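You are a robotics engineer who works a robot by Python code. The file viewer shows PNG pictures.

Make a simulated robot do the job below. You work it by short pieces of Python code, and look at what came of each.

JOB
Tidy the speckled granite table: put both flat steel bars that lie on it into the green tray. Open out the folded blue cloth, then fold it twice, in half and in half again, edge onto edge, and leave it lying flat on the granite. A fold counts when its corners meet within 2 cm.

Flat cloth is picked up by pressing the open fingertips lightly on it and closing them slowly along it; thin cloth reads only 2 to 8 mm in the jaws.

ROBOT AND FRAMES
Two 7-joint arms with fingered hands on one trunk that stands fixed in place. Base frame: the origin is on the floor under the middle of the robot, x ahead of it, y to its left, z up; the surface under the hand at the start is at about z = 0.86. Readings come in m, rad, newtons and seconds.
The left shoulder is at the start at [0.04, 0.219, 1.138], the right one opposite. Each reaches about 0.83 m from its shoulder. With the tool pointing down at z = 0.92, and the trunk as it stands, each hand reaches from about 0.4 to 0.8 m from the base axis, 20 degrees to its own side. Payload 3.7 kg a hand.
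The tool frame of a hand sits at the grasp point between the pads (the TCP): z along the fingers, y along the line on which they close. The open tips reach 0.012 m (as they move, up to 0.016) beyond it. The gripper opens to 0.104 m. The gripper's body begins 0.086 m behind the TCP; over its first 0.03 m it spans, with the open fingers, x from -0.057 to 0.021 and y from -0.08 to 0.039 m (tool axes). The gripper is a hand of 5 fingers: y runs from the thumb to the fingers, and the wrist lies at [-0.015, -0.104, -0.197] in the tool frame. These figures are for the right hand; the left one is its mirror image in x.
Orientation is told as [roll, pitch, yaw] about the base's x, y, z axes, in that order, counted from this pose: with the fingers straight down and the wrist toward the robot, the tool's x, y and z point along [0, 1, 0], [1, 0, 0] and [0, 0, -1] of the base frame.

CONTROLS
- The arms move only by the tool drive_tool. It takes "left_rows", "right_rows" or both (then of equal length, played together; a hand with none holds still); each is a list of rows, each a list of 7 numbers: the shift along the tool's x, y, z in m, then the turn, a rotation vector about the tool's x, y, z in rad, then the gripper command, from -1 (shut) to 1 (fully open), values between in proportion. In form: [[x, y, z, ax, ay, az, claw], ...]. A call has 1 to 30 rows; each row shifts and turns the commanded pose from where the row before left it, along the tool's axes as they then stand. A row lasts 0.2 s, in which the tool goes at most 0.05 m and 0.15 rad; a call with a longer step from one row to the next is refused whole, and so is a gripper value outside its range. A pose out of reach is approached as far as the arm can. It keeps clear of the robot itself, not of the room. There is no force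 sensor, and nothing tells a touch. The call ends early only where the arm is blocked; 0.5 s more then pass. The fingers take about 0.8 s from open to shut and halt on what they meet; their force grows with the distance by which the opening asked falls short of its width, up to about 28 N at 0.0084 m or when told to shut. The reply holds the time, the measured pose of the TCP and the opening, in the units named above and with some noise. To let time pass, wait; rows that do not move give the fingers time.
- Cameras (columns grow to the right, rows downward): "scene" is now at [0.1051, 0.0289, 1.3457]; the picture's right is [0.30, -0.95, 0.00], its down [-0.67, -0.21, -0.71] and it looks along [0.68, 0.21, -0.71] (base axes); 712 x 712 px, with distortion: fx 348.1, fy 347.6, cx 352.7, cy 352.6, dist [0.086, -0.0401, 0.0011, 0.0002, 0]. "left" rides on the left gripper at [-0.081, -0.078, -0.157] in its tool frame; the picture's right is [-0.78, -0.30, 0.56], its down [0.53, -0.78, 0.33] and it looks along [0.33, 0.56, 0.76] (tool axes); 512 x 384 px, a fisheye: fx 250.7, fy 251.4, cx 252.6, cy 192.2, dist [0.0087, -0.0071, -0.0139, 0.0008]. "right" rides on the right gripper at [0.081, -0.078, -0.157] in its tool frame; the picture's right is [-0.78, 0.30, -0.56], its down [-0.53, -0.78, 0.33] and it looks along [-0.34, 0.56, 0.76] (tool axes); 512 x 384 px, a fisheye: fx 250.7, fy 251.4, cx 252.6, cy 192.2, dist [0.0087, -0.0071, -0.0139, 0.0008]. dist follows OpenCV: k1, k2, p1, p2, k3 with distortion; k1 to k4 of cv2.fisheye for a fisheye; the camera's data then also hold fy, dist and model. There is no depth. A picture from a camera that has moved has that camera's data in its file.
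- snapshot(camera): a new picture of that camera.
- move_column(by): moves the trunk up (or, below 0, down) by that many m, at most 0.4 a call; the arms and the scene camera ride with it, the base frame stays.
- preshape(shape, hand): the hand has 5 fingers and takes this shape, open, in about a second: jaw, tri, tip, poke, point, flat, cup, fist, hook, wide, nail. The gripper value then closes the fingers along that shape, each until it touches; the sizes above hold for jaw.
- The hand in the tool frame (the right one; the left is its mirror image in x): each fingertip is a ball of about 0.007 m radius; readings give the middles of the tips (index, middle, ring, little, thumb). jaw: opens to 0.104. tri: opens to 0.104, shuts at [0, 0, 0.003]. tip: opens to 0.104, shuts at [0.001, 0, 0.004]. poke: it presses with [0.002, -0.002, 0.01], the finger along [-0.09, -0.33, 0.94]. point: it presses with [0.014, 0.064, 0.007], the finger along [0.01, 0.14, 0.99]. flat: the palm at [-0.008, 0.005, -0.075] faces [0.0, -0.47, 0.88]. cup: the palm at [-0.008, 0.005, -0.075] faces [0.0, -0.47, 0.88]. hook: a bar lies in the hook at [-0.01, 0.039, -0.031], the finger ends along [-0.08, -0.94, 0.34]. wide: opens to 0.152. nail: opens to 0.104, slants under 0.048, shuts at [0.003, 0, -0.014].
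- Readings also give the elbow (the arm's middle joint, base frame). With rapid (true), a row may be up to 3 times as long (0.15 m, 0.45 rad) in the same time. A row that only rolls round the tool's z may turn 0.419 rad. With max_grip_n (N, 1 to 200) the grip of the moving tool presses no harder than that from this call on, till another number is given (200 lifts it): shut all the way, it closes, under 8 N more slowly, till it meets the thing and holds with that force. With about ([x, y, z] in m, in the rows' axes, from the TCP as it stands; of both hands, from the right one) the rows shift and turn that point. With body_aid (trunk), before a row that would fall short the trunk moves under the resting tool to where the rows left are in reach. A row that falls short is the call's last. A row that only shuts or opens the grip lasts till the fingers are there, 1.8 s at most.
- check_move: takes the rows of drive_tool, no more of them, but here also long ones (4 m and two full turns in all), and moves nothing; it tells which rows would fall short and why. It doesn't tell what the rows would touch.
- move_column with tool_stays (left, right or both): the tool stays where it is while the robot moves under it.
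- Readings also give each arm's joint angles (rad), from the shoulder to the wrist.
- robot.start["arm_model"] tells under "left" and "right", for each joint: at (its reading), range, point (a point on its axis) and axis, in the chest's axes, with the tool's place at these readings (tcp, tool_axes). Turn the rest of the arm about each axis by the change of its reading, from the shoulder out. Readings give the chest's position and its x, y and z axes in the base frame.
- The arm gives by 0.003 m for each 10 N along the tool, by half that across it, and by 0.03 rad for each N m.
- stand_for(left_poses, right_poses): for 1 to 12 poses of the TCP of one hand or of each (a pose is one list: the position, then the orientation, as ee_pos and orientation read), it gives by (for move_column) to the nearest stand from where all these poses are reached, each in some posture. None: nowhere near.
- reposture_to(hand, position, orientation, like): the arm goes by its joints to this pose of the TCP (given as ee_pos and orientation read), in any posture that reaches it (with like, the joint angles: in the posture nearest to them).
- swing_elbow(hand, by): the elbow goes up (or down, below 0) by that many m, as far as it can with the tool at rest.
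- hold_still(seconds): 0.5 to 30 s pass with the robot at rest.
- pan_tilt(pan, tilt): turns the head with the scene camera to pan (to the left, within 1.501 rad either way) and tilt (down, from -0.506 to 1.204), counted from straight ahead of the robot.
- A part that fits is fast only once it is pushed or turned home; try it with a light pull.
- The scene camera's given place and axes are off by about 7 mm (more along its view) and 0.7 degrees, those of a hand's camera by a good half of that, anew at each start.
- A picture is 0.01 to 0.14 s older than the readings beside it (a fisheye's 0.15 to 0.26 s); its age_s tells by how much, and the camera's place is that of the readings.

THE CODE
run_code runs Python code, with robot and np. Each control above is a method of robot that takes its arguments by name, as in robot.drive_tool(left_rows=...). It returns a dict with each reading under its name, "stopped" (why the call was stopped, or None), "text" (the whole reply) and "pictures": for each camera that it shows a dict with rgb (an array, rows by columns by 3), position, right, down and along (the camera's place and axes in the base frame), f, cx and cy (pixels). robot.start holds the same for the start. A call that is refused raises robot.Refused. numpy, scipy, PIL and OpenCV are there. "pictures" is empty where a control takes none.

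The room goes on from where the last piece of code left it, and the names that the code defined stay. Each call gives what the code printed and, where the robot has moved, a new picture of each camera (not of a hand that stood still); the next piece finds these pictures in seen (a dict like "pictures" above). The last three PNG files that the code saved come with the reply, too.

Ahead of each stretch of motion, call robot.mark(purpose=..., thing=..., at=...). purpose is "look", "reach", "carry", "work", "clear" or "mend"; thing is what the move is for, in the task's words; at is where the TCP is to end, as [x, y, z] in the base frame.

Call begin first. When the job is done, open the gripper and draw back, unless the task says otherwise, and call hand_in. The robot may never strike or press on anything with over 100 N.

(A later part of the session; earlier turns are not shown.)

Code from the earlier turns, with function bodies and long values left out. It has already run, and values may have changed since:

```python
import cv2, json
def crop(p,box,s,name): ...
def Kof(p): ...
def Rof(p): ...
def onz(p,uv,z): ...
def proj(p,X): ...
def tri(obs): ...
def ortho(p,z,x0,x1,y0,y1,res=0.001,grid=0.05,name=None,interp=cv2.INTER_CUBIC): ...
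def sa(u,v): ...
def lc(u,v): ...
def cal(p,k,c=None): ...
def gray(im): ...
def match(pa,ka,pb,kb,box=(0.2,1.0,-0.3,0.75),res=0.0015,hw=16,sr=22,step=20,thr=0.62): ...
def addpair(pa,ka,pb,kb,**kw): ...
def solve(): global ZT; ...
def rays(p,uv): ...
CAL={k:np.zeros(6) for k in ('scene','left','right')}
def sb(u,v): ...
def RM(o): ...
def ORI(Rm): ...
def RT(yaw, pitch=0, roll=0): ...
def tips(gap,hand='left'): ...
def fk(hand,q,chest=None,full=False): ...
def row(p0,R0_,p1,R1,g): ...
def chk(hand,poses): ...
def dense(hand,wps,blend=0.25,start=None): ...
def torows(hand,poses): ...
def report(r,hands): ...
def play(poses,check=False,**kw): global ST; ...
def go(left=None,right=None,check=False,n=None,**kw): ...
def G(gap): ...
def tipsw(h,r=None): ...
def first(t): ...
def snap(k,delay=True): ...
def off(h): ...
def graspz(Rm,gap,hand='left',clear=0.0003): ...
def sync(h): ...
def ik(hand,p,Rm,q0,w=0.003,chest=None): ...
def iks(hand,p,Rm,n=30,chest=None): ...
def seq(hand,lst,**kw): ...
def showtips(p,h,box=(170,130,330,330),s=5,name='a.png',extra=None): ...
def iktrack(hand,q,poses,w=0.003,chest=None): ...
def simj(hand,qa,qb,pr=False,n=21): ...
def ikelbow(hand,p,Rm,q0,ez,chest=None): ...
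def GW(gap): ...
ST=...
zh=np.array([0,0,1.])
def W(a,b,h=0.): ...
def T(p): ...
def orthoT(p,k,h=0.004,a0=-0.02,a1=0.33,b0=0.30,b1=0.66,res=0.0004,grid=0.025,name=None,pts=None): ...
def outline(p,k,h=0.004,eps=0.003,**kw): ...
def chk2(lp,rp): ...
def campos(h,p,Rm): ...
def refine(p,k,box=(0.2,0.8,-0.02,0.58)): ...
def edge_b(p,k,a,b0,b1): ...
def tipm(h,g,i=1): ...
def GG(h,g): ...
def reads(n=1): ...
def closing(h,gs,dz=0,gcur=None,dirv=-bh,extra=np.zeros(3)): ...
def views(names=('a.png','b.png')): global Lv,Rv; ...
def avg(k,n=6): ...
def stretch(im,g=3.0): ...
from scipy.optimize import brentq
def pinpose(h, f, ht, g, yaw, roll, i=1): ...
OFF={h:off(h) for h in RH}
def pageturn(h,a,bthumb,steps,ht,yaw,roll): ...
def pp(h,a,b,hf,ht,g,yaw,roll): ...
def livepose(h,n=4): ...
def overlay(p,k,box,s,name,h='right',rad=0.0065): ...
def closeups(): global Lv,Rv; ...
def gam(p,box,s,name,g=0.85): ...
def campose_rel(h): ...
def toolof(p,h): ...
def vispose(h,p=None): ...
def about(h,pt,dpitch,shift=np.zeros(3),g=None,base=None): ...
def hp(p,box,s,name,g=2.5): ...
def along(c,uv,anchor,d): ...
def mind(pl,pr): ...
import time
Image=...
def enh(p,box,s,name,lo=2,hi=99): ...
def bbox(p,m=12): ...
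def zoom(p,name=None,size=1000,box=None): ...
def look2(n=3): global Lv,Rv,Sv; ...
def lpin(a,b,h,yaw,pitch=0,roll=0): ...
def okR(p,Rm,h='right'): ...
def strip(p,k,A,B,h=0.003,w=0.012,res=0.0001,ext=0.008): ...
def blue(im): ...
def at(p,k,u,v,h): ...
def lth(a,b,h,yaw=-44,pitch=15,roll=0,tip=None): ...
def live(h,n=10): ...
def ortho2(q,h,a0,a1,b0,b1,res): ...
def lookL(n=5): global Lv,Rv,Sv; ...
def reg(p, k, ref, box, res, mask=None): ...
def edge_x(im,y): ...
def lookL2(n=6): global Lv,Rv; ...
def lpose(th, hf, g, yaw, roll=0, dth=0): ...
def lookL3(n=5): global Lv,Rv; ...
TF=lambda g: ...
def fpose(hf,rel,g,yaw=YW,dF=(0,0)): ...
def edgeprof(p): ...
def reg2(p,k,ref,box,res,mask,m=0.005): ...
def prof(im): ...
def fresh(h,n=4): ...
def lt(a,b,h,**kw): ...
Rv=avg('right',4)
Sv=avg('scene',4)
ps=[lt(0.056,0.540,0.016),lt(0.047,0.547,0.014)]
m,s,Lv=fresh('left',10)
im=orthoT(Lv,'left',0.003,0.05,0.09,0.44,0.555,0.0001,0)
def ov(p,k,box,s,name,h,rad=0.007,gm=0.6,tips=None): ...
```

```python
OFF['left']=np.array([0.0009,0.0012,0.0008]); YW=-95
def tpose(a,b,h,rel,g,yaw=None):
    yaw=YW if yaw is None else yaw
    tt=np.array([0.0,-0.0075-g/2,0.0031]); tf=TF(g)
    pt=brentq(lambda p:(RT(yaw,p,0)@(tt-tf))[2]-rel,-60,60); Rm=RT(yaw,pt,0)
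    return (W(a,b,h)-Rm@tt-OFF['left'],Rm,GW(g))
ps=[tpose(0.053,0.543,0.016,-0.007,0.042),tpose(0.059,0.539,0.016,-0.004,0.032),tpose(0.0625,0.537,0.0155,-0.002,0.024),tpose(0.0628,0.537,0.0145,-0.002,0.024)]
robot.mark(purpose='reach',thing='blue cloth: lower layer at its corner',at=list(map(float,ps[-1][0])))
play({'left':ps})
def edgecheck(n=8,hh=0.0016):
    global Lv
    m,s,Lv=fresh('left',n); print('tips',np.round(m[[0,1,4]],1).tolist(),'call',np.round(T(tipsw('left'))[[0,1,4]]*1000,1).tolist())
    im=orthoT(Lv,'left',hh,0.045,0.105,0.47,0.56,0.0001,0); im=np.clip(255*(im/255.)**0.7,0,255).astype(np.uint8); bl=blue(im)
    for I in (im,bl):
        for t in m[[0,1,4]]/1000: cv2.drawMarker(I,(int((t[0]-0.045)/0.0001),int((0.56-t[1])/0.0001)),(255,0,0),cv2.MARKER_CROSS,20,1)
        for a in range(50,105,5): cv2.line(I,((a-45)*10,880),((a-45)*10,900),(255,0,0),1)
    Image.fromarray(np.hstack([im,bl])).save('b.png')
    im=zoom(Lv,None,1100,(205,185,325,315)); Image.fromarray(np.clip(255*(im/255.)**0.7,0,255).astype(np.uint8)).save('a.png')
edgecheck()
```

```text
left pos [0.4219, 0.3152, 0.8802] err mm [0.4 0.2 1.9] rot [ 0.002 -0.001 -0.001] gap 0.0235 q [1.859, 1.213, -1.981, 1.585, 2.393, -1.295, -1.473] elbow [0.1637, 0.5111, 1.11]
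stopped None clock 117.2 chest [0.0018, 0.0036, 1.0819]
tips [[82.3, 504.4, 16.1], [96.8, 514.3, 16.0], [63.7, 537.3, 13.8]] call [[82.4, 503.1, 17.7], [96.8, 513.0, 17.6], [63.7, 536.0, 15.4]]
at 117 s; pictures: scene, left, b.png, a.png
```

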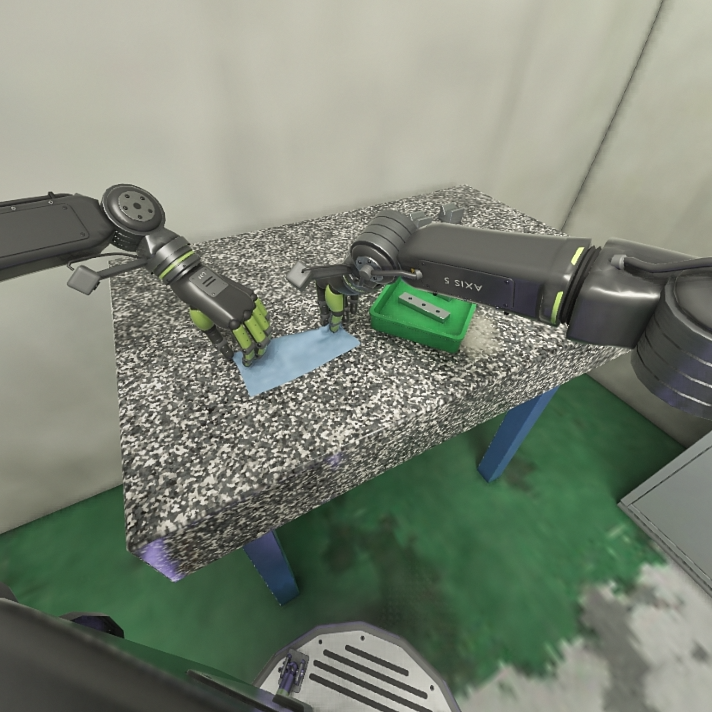

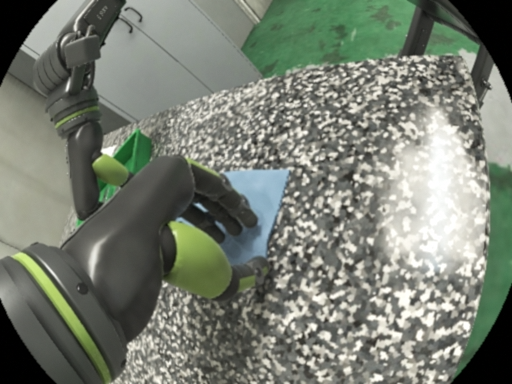

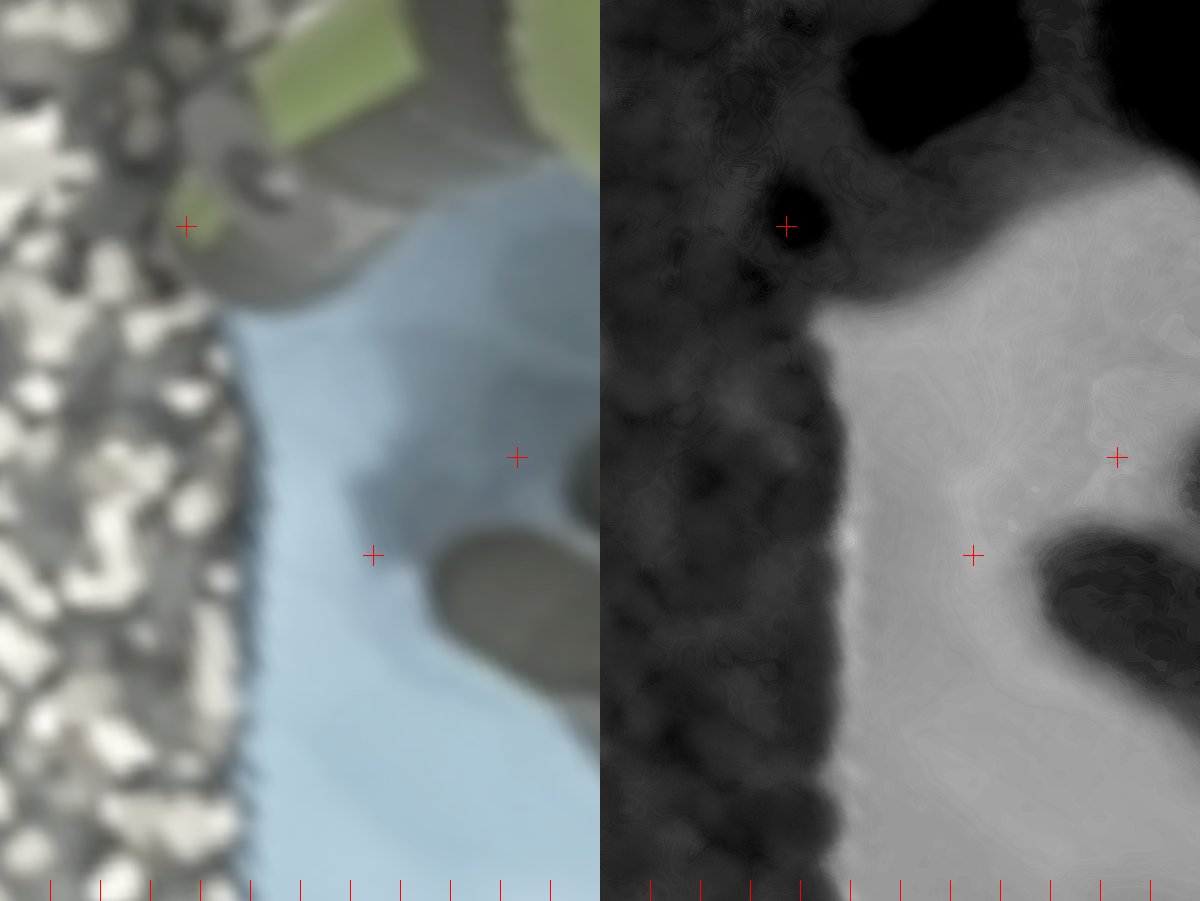

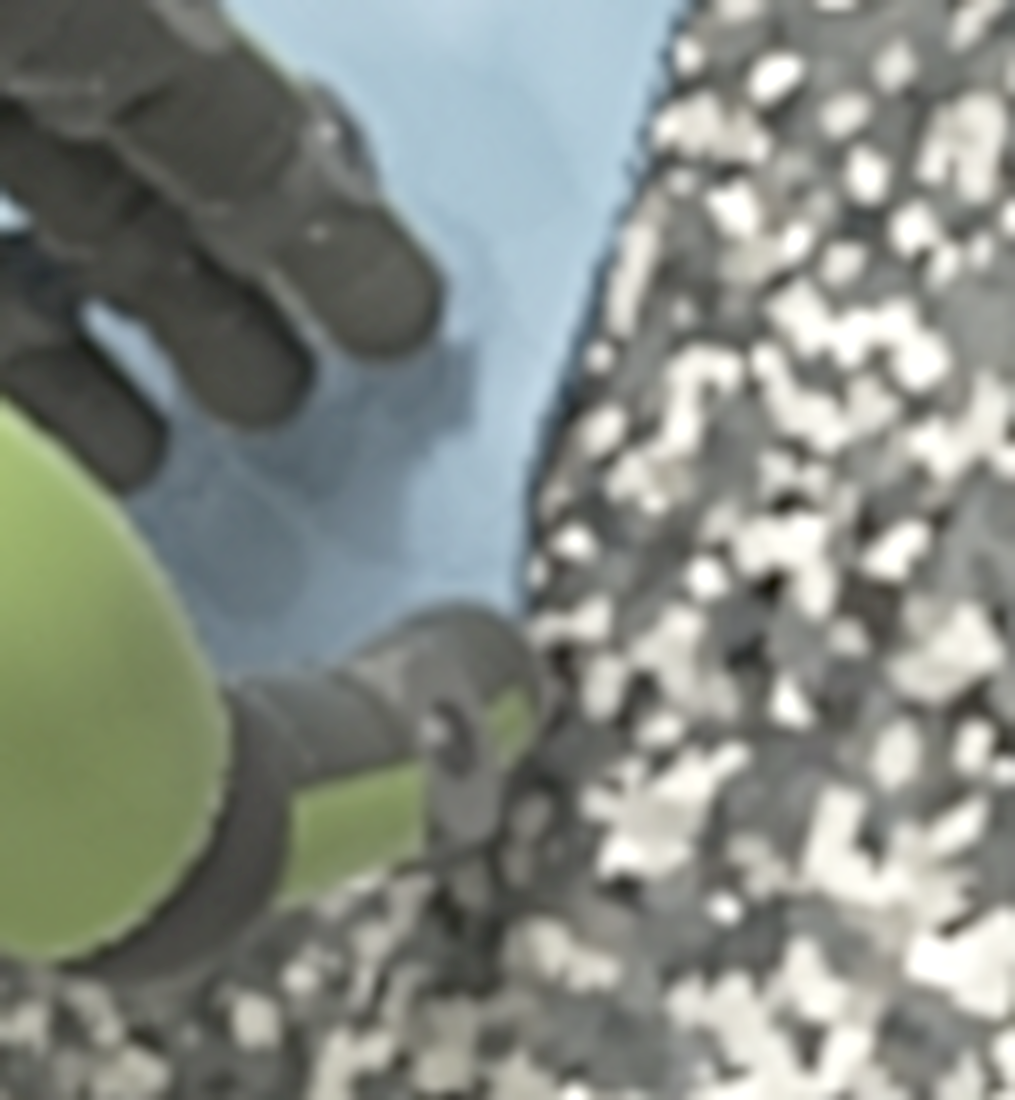

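```python
A0,B0=0.0606,0.5388
ps=[tpose(A0,B0,0.0125,-0.0012,0.024),tpose(A0,B0,0.0098,-0.0006,0.024),tpose(A0,B0,0.0075,-0.0003,0.024),tpose(A0,B0,0.0064,-0.0003,0.024)]
robot.mark(purpose='work',thing='blue cloth: pin the lower layer',at=list(map(float,ps[-1][0])))
play({'left':ps}); edgecheck(); print(ST['left_fingertips'])
```

```text
left pos [0.4225, 0.3192, 0.8725] err mm [1.2 1.6 3.1] rot [ 0.006 -0.    -0.002] gap 0.0252 q [1.857, 1.206, -1.988, 1.597, 2.346, -1.283, -1.452] elbow [0.1697, 0.5097, 1.1114]
stopped None clock 118.5 chest [0.0014, 0.0029, 1.0807]
tips [[81.8, 504.7, 7.7], [95.4, 515.5, 8.1], [61.6, 538.7, 8.1]] call [[80.7, 505.6, 8.5], [94.3, 516.3, 9.0], [60.5, 539.6, 8.9]]
[[-0.0062, 0.0193, 0.0045], [0.0111, 0.0198, 0.0041], [0.0282, 0.0205, -0.0001], [0.0433, 0.0216, -0.0115], [0.0001, -0.0197, 0.003]]
at 118 s; pictures: scene, left, b.png, a.png
```

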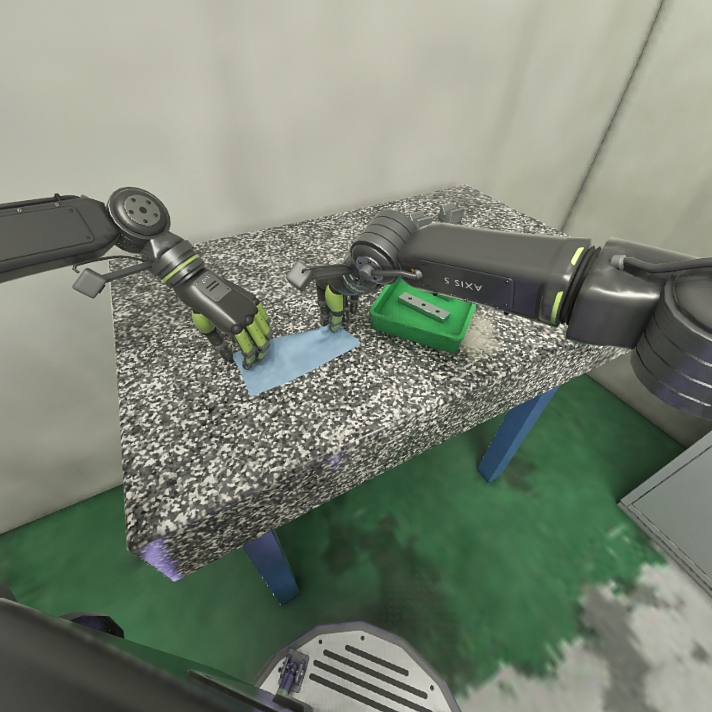

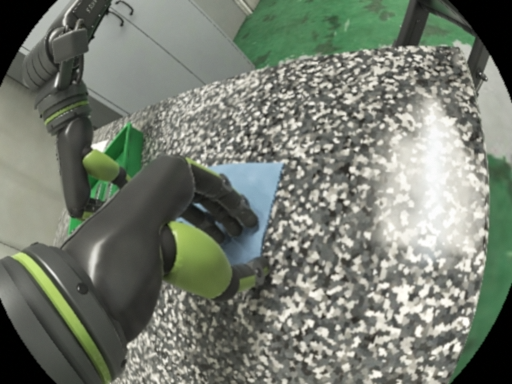

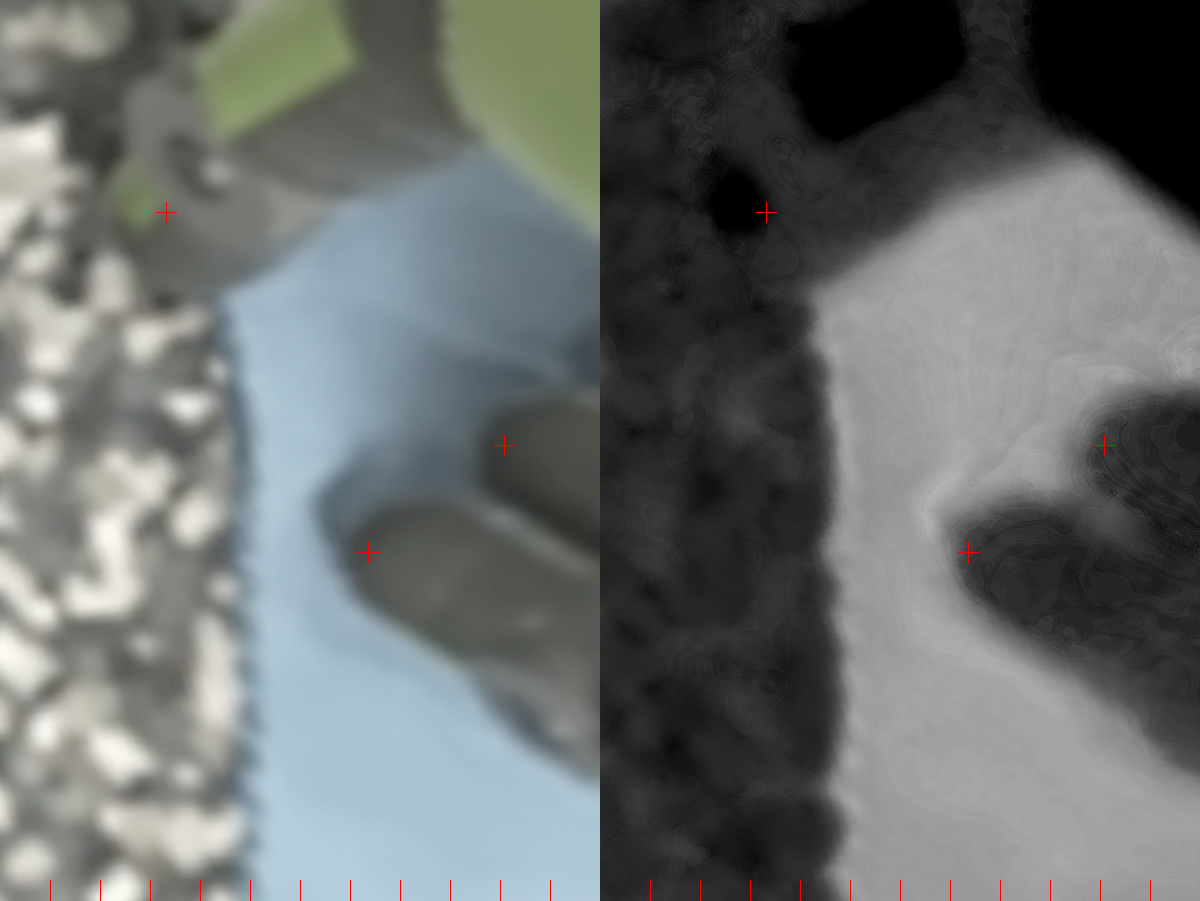

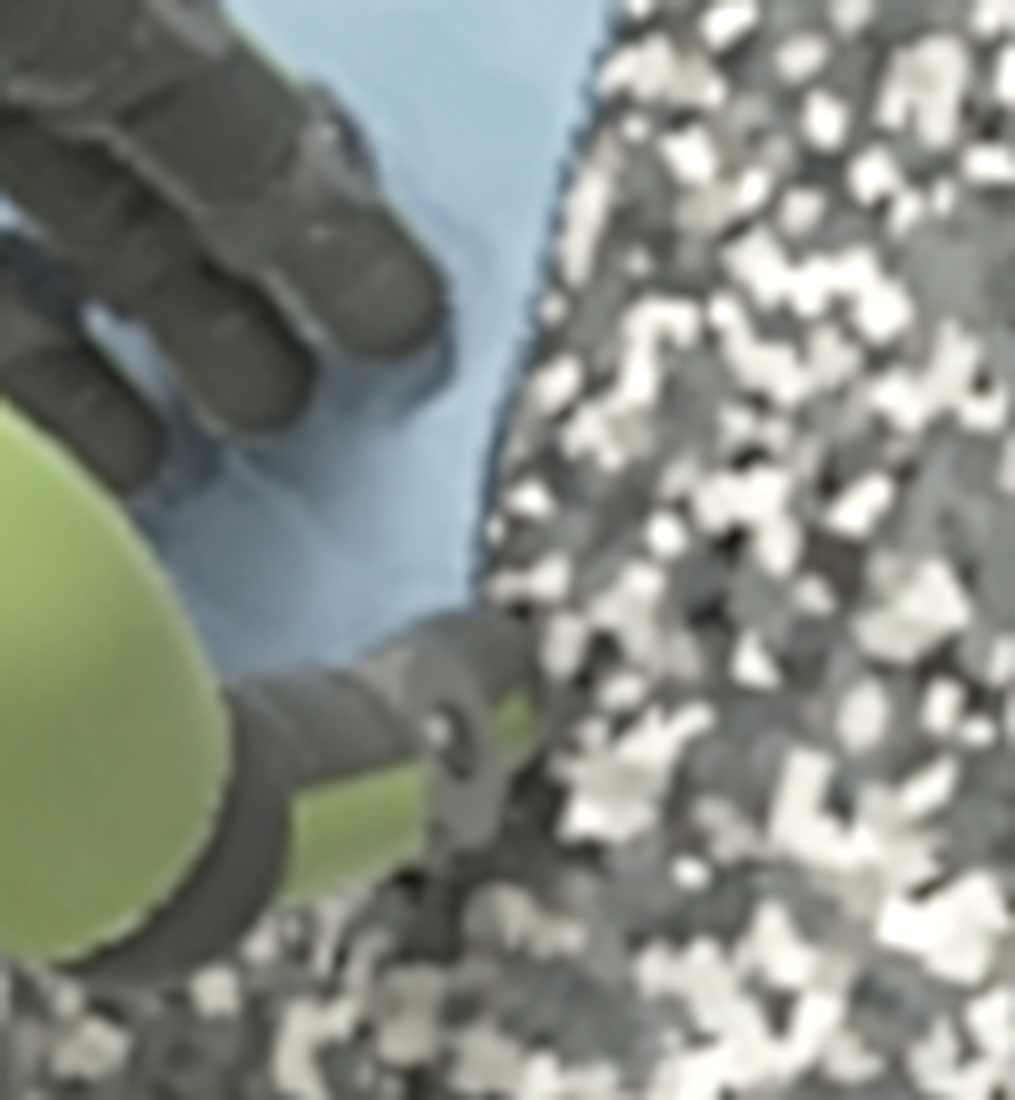

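```python
ps=[tpose(A0,B0,0.0062,-0.0004,g_) for g_ in (0.028,0.032,0.036)]
robot.mark(purpose='work',thing='blue cloth: drag the upper layer off the lower',at=list(map(float,ps[-1][0])))
play({'left':ps},max_grip_n=10); edgecheck(); print(ST['left_fingertips'])
```

```text
left pos [0.4224, 0.3124, 0.8736] err mm [1.7 0.8 4.4] rot [-0.004 -0.001  0.001] gap 0.0384 q [1.855, 1.203, -1.984, 1.613, 2.344, -1.269, -1.436] elbow [0.1668, 0.5086, 1.1075]
stopped None clock 119.6 chest [0.0014, 0.0028, 1.0806]
tips [[89.7, 495.2, 7.5], [102.1, 507.1, 8.5], [60.6, 539.5, 7.8]] call [[89.7, 496.1, 9.7], [102.1, 508.0, 10.7], [60.5, 540.3, 10.0]]
[[-0.006, 0.0255, 0.0047], [0.0111, 0.0244, 0.0037], [0.0281, 0.0254, -0.0001], [0.0425, 0.0282, -0.0123], [0.0001, -0.0271, 0.0027]]
at 120 s; pictures: scene, left, b.png, a.png
```

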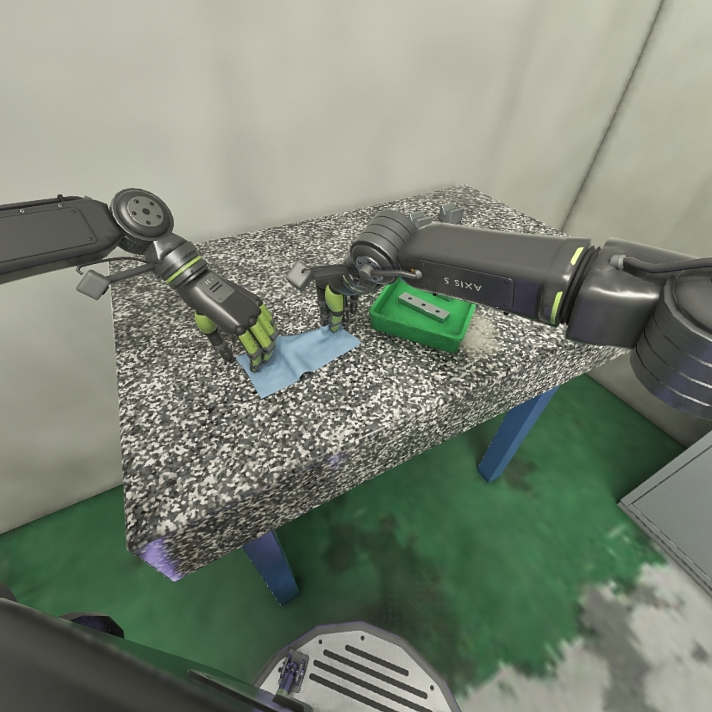

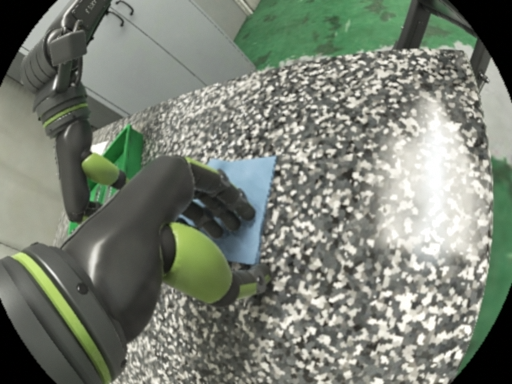

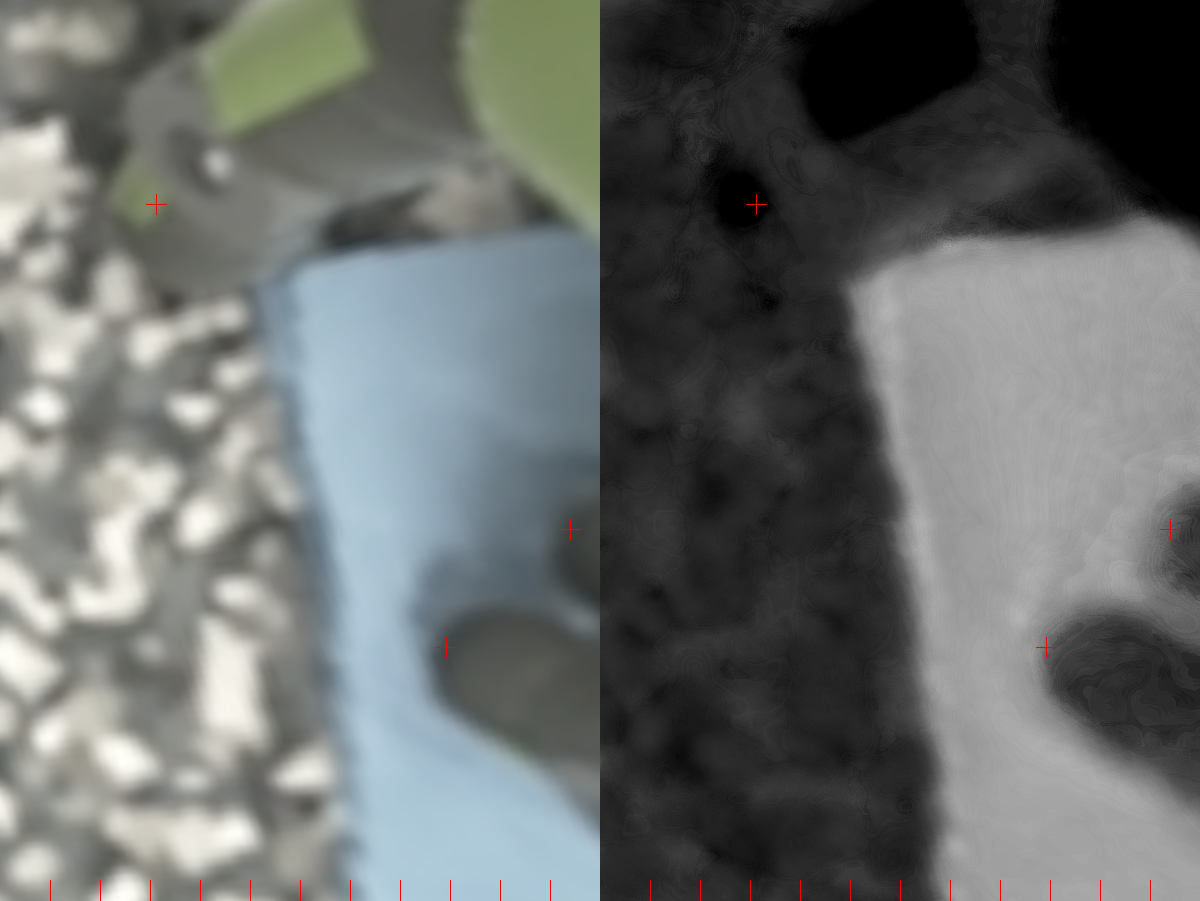

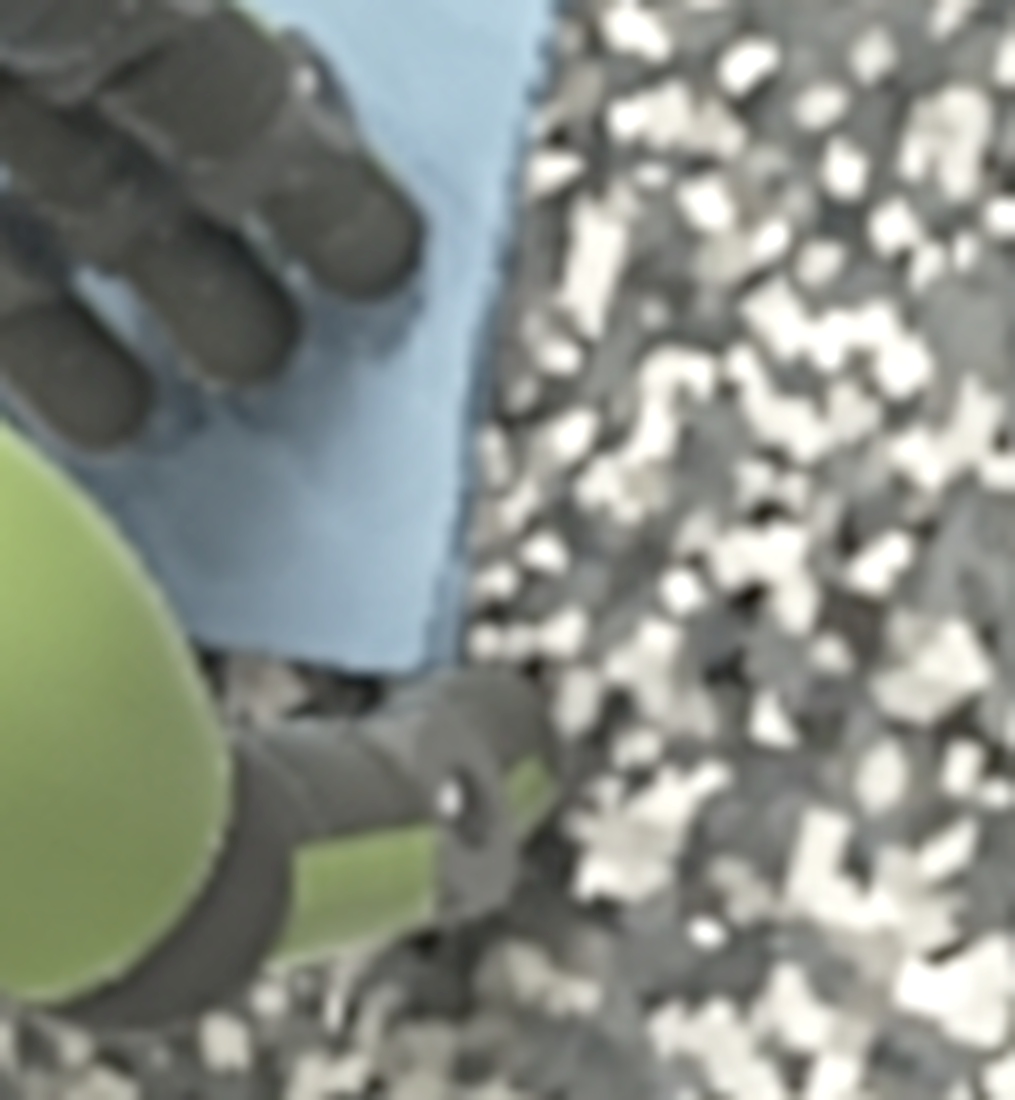

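```python
ps=[tpose(A0,B0,0.011,-0.001,0.036),tpose(0.063,0.535,0.015,-0.002,0.029),tpose(0.066,0.531,0.0150,-0.002,0.024),tpose(0.066,0.531,0.0140,-0.002,0.024)]
robot.mark(purpose='reach',thing='blue cloth: lower layer at its corner',at=list(map(float,ps[-1][0])))
play({'left':ps}); edgecheck(); print(ST['left_fingertips'])
```

```text
left pos [0.4189, 0.31, 0.8786] err mm [-0.7  1.5  0.8] rot [ 0.002 -0.007 -0.   ] gap 0.0248 q [1.845, 1.22, -1.965, 1.613, 2.381, -1.278, -1.456] elbow [0.163, 0.5121, 1.112]
stopped None clock 120.9 chest [0.0028, 0.002, 1.0818]
tips [[84.4, 496.7, 15.2], [98.7, 507.0, 15.3], [63.4, 530.5, 13.0]] call [[84.9, 497.0, 16.4], [99.1, 507.3, 16.5], [63.8, 530.7, 14.2]]
[[-0.0058, 0.019, 0.0036], [0.0117, 0.0202, 0.0037], [0.0271, 0.0185, 0.0], [0.0432, 0.0211, -0.0112], [-0.0003, -0.0205, 0.0029]]
at 121 s; pictures: scene, left, b.png, a.png
```

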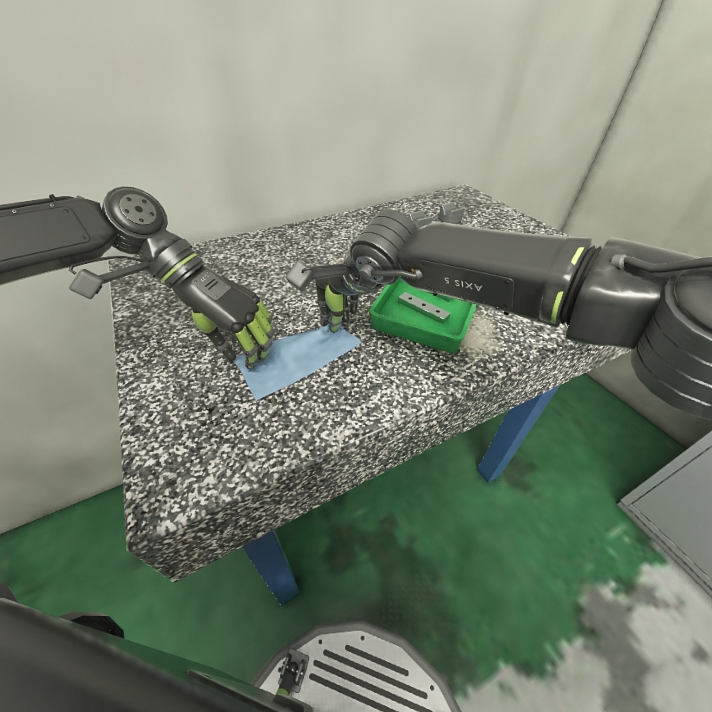

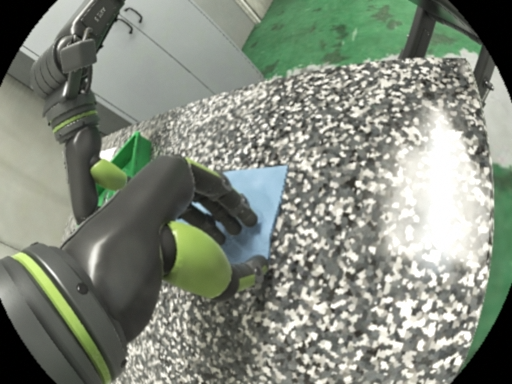

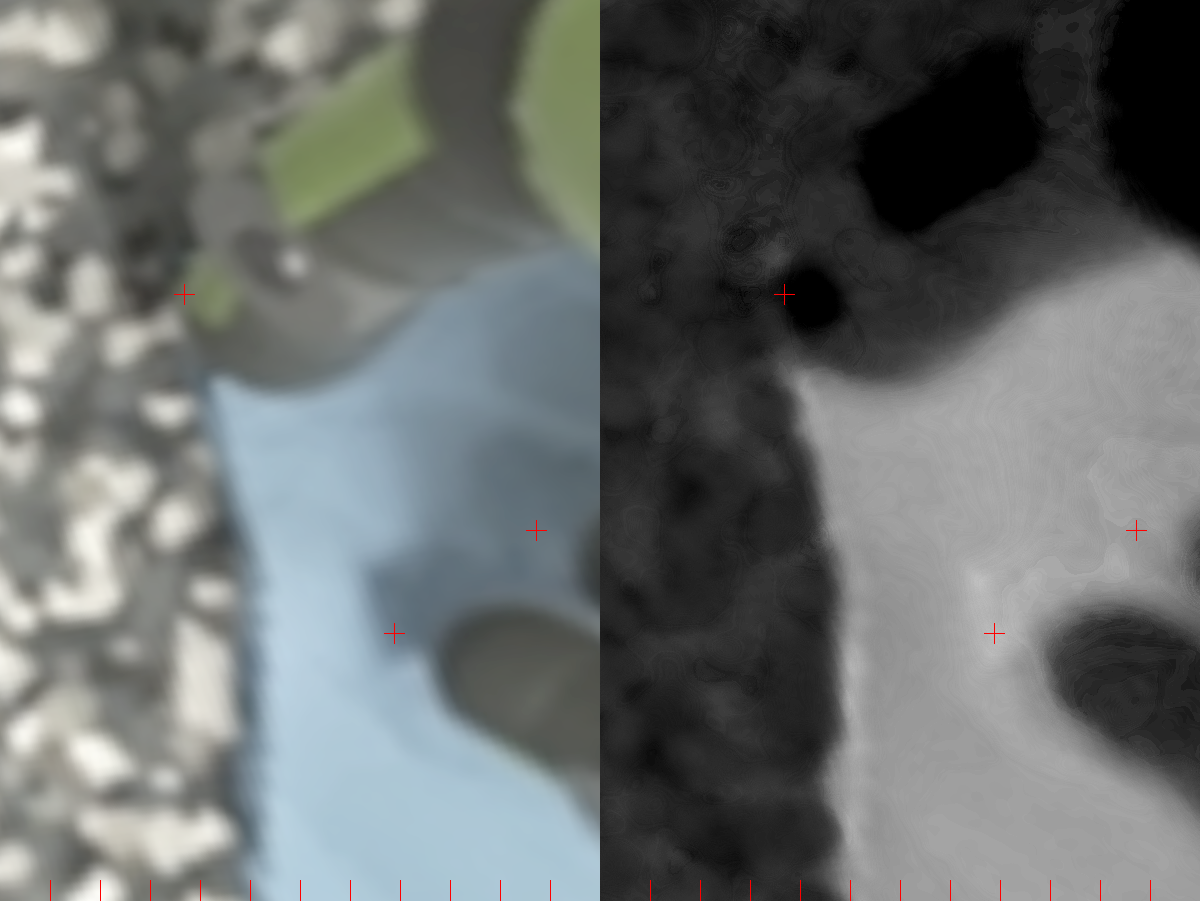

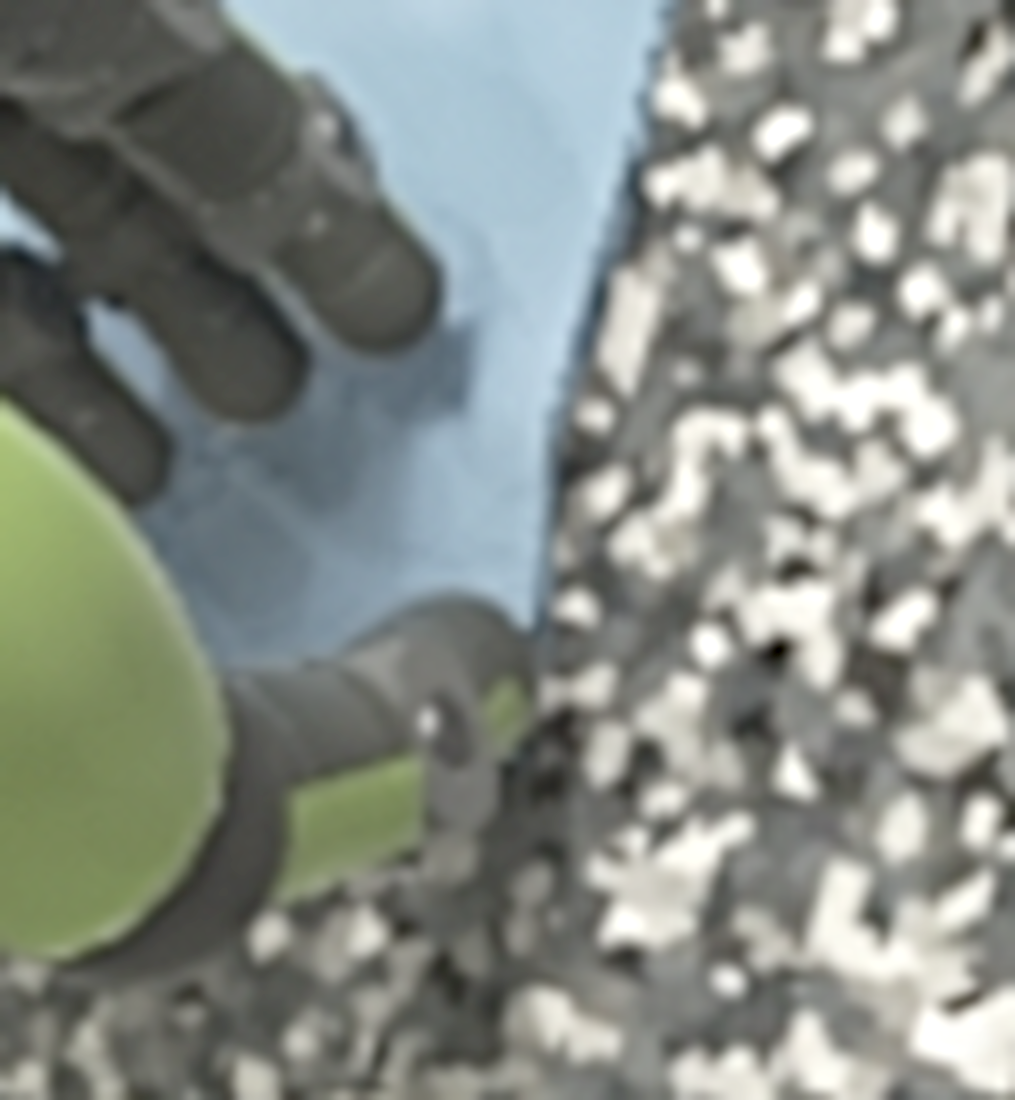

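```python
ps=[tpose(0.062,0.542,0.0140,-0.002,0.024),tpose(0.060,0.550,0.0135,-0.002,0.024)]
robot.mark(purpose='look',thing='blue cloth: lower layer at its corner',at=list(map(float,ps[-1][0])))
play({'left':ps}); edgecheck(12)
```

```text
left pos [0.4284, 0.3278, 0.8785] err mm [-0.4  1.6  1.2] rot [ 0.001 -0.007 -0.002] gap 0.0249 q [1.799, 1.208, -1.946, 1.529, 2.389, -1.307, -1.522] elbow [0.1667, 0.5106, 1.1124]
stopped None clock 121.7 chest [0.0028, 0.0029, 1.0911]
tips [[79.5, 515.7, 15.9], [92.6, 527.0, 15.1], [58.5, 549.5, 13.7]] call [[79.0, 516.3, 16.3], [92.1, 527.5, 15.5], [58.0, 550.1, 14.0]]
at 122 s; pictures: scene, left, b.png, a.png
```

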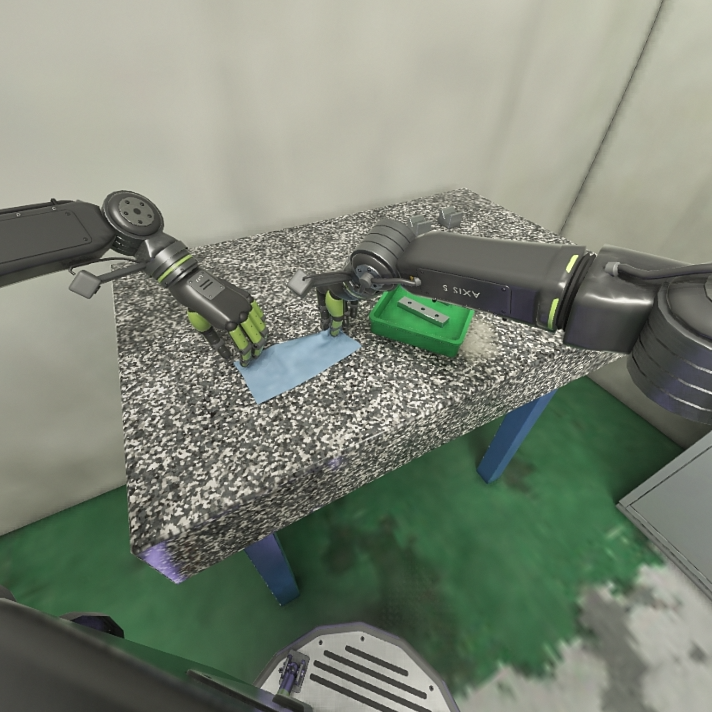

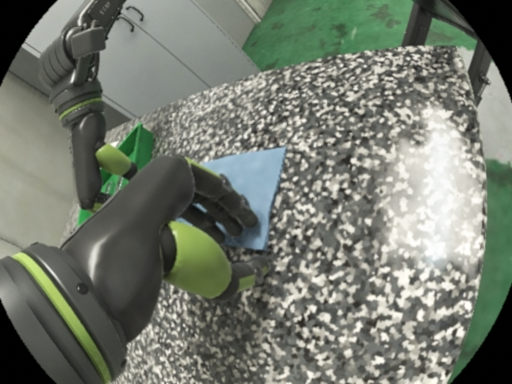

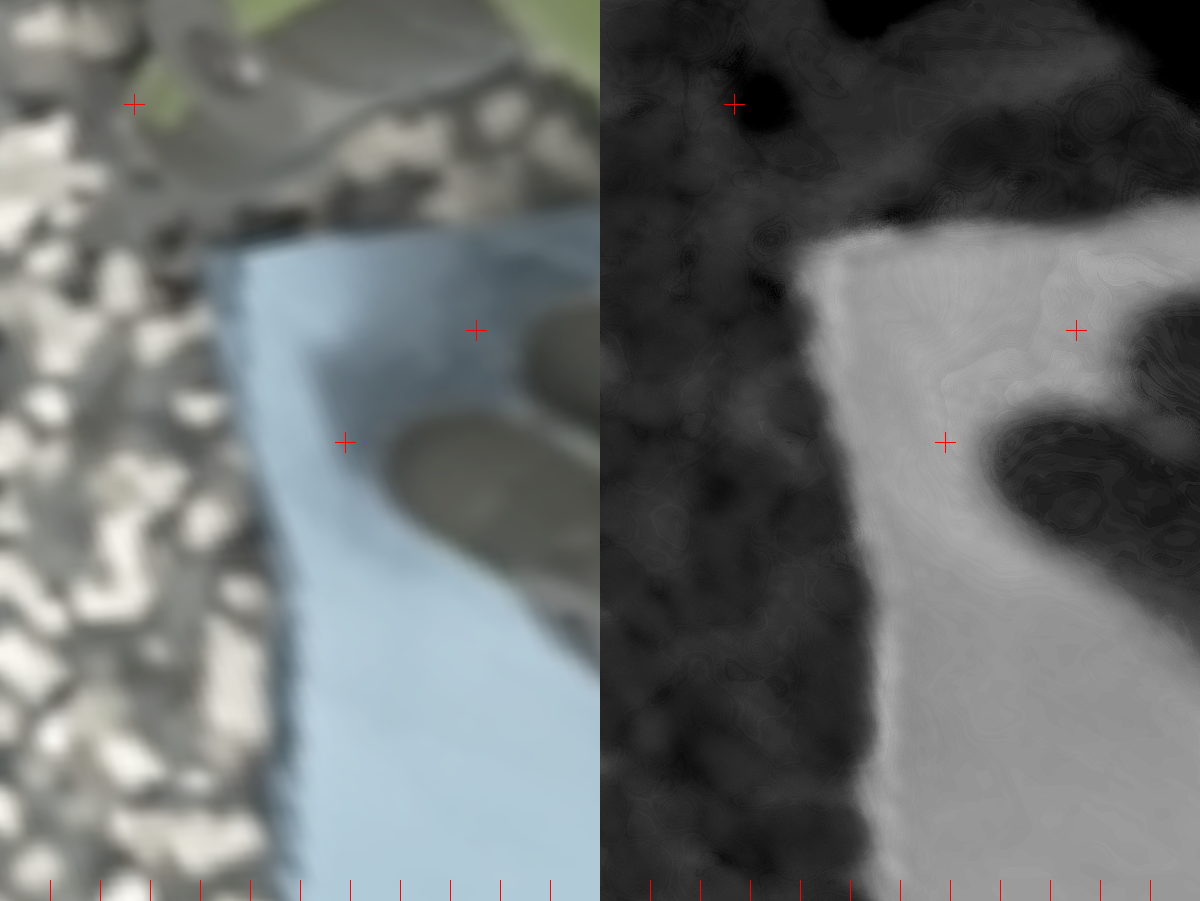

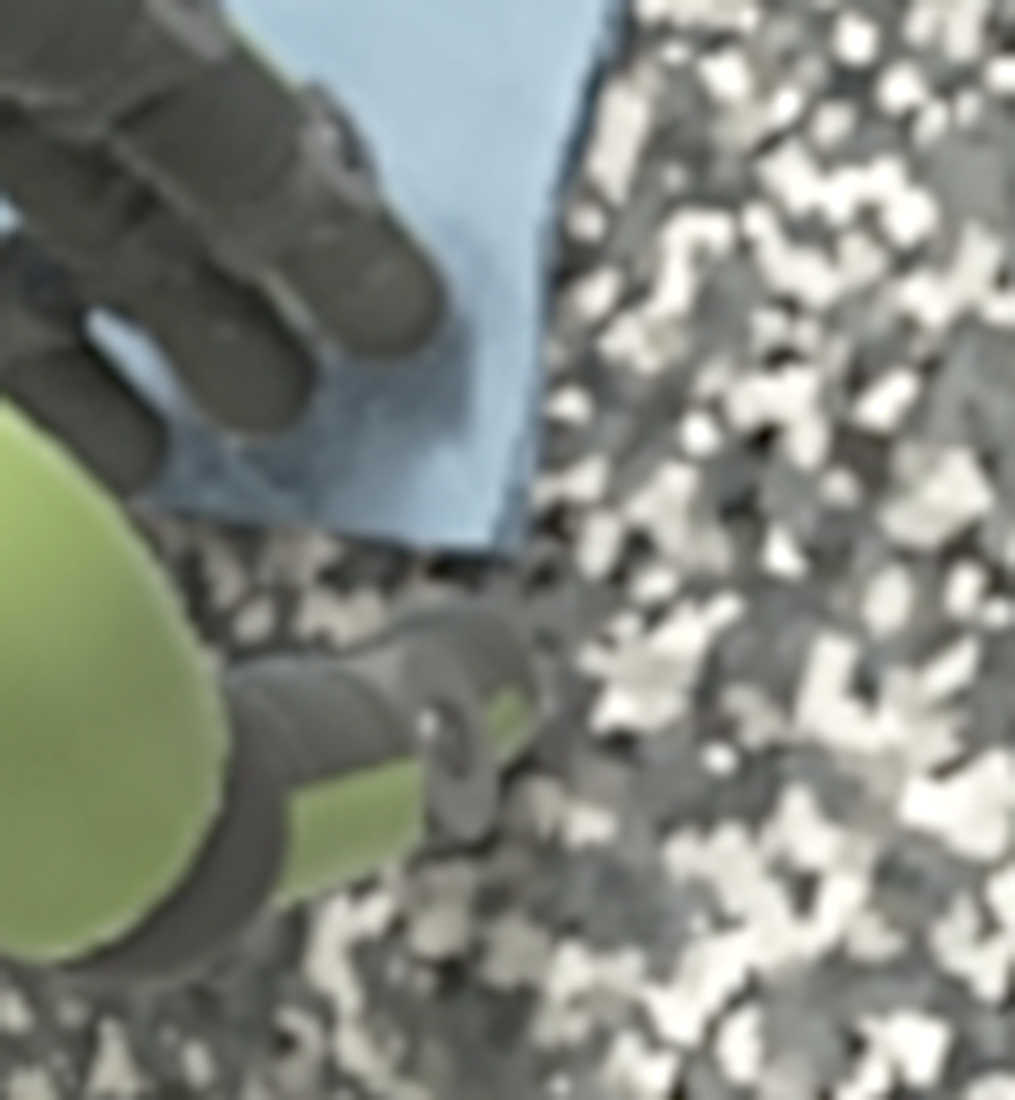

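```python
Lref=Lv
A0,B0=0.0643,0.5312
ps=[tpose(0.0635,0.539,0.0150,-0.002,0.024),tpose(A0,B0,0.0145,-0.002,0.024),tpose(A0,B0,0.011,-0.002,0.024),tpose(A0,B0,0.008,-0.002,0.024),tpose(A0,B0,0.0064,-0.002,0.024)]
robot.mark(purpose='work',thing='blue cloth: pin the lower layer',at=list(map(float,ps[-1][0])))
play({'left':ps}); edgecheck(); print(ST['left_fingertips'])
```

```text
left pos [0.4183, 0.3112, 0.8731] err mm [-0.2  1.4  2.9] rot [-0.002 -0.007  0.001] gap 0.0249 q [1.817, 1.218, -1.99, 1.609, 2.382, -1.241, -1.491] elbow [0.167, 0.5087, 1.1185]
stopped None clock 122.8 chest [0.0015, 0.0032, 1.095]
tips [[83.2, 497.4, 11.7], [96.3, 508.7, 10.8], [62.1, 531.1, 9.5]] call [[83.7, 497.4, 11.0], [96.8, 508.7, 10.2], [62.5, 531.1, 8.6]]
[[-0.0058, 0.019, 0.0036], [0.0115, 0.0187, 0.0045], [0.0277, 0.0196, -0.0003], [0.0432, 0.0211, -0.0112], [-0.0003, -0.0205, 0.0029]]
at 123 s; pictures: scene, left, b.png, a.png
```

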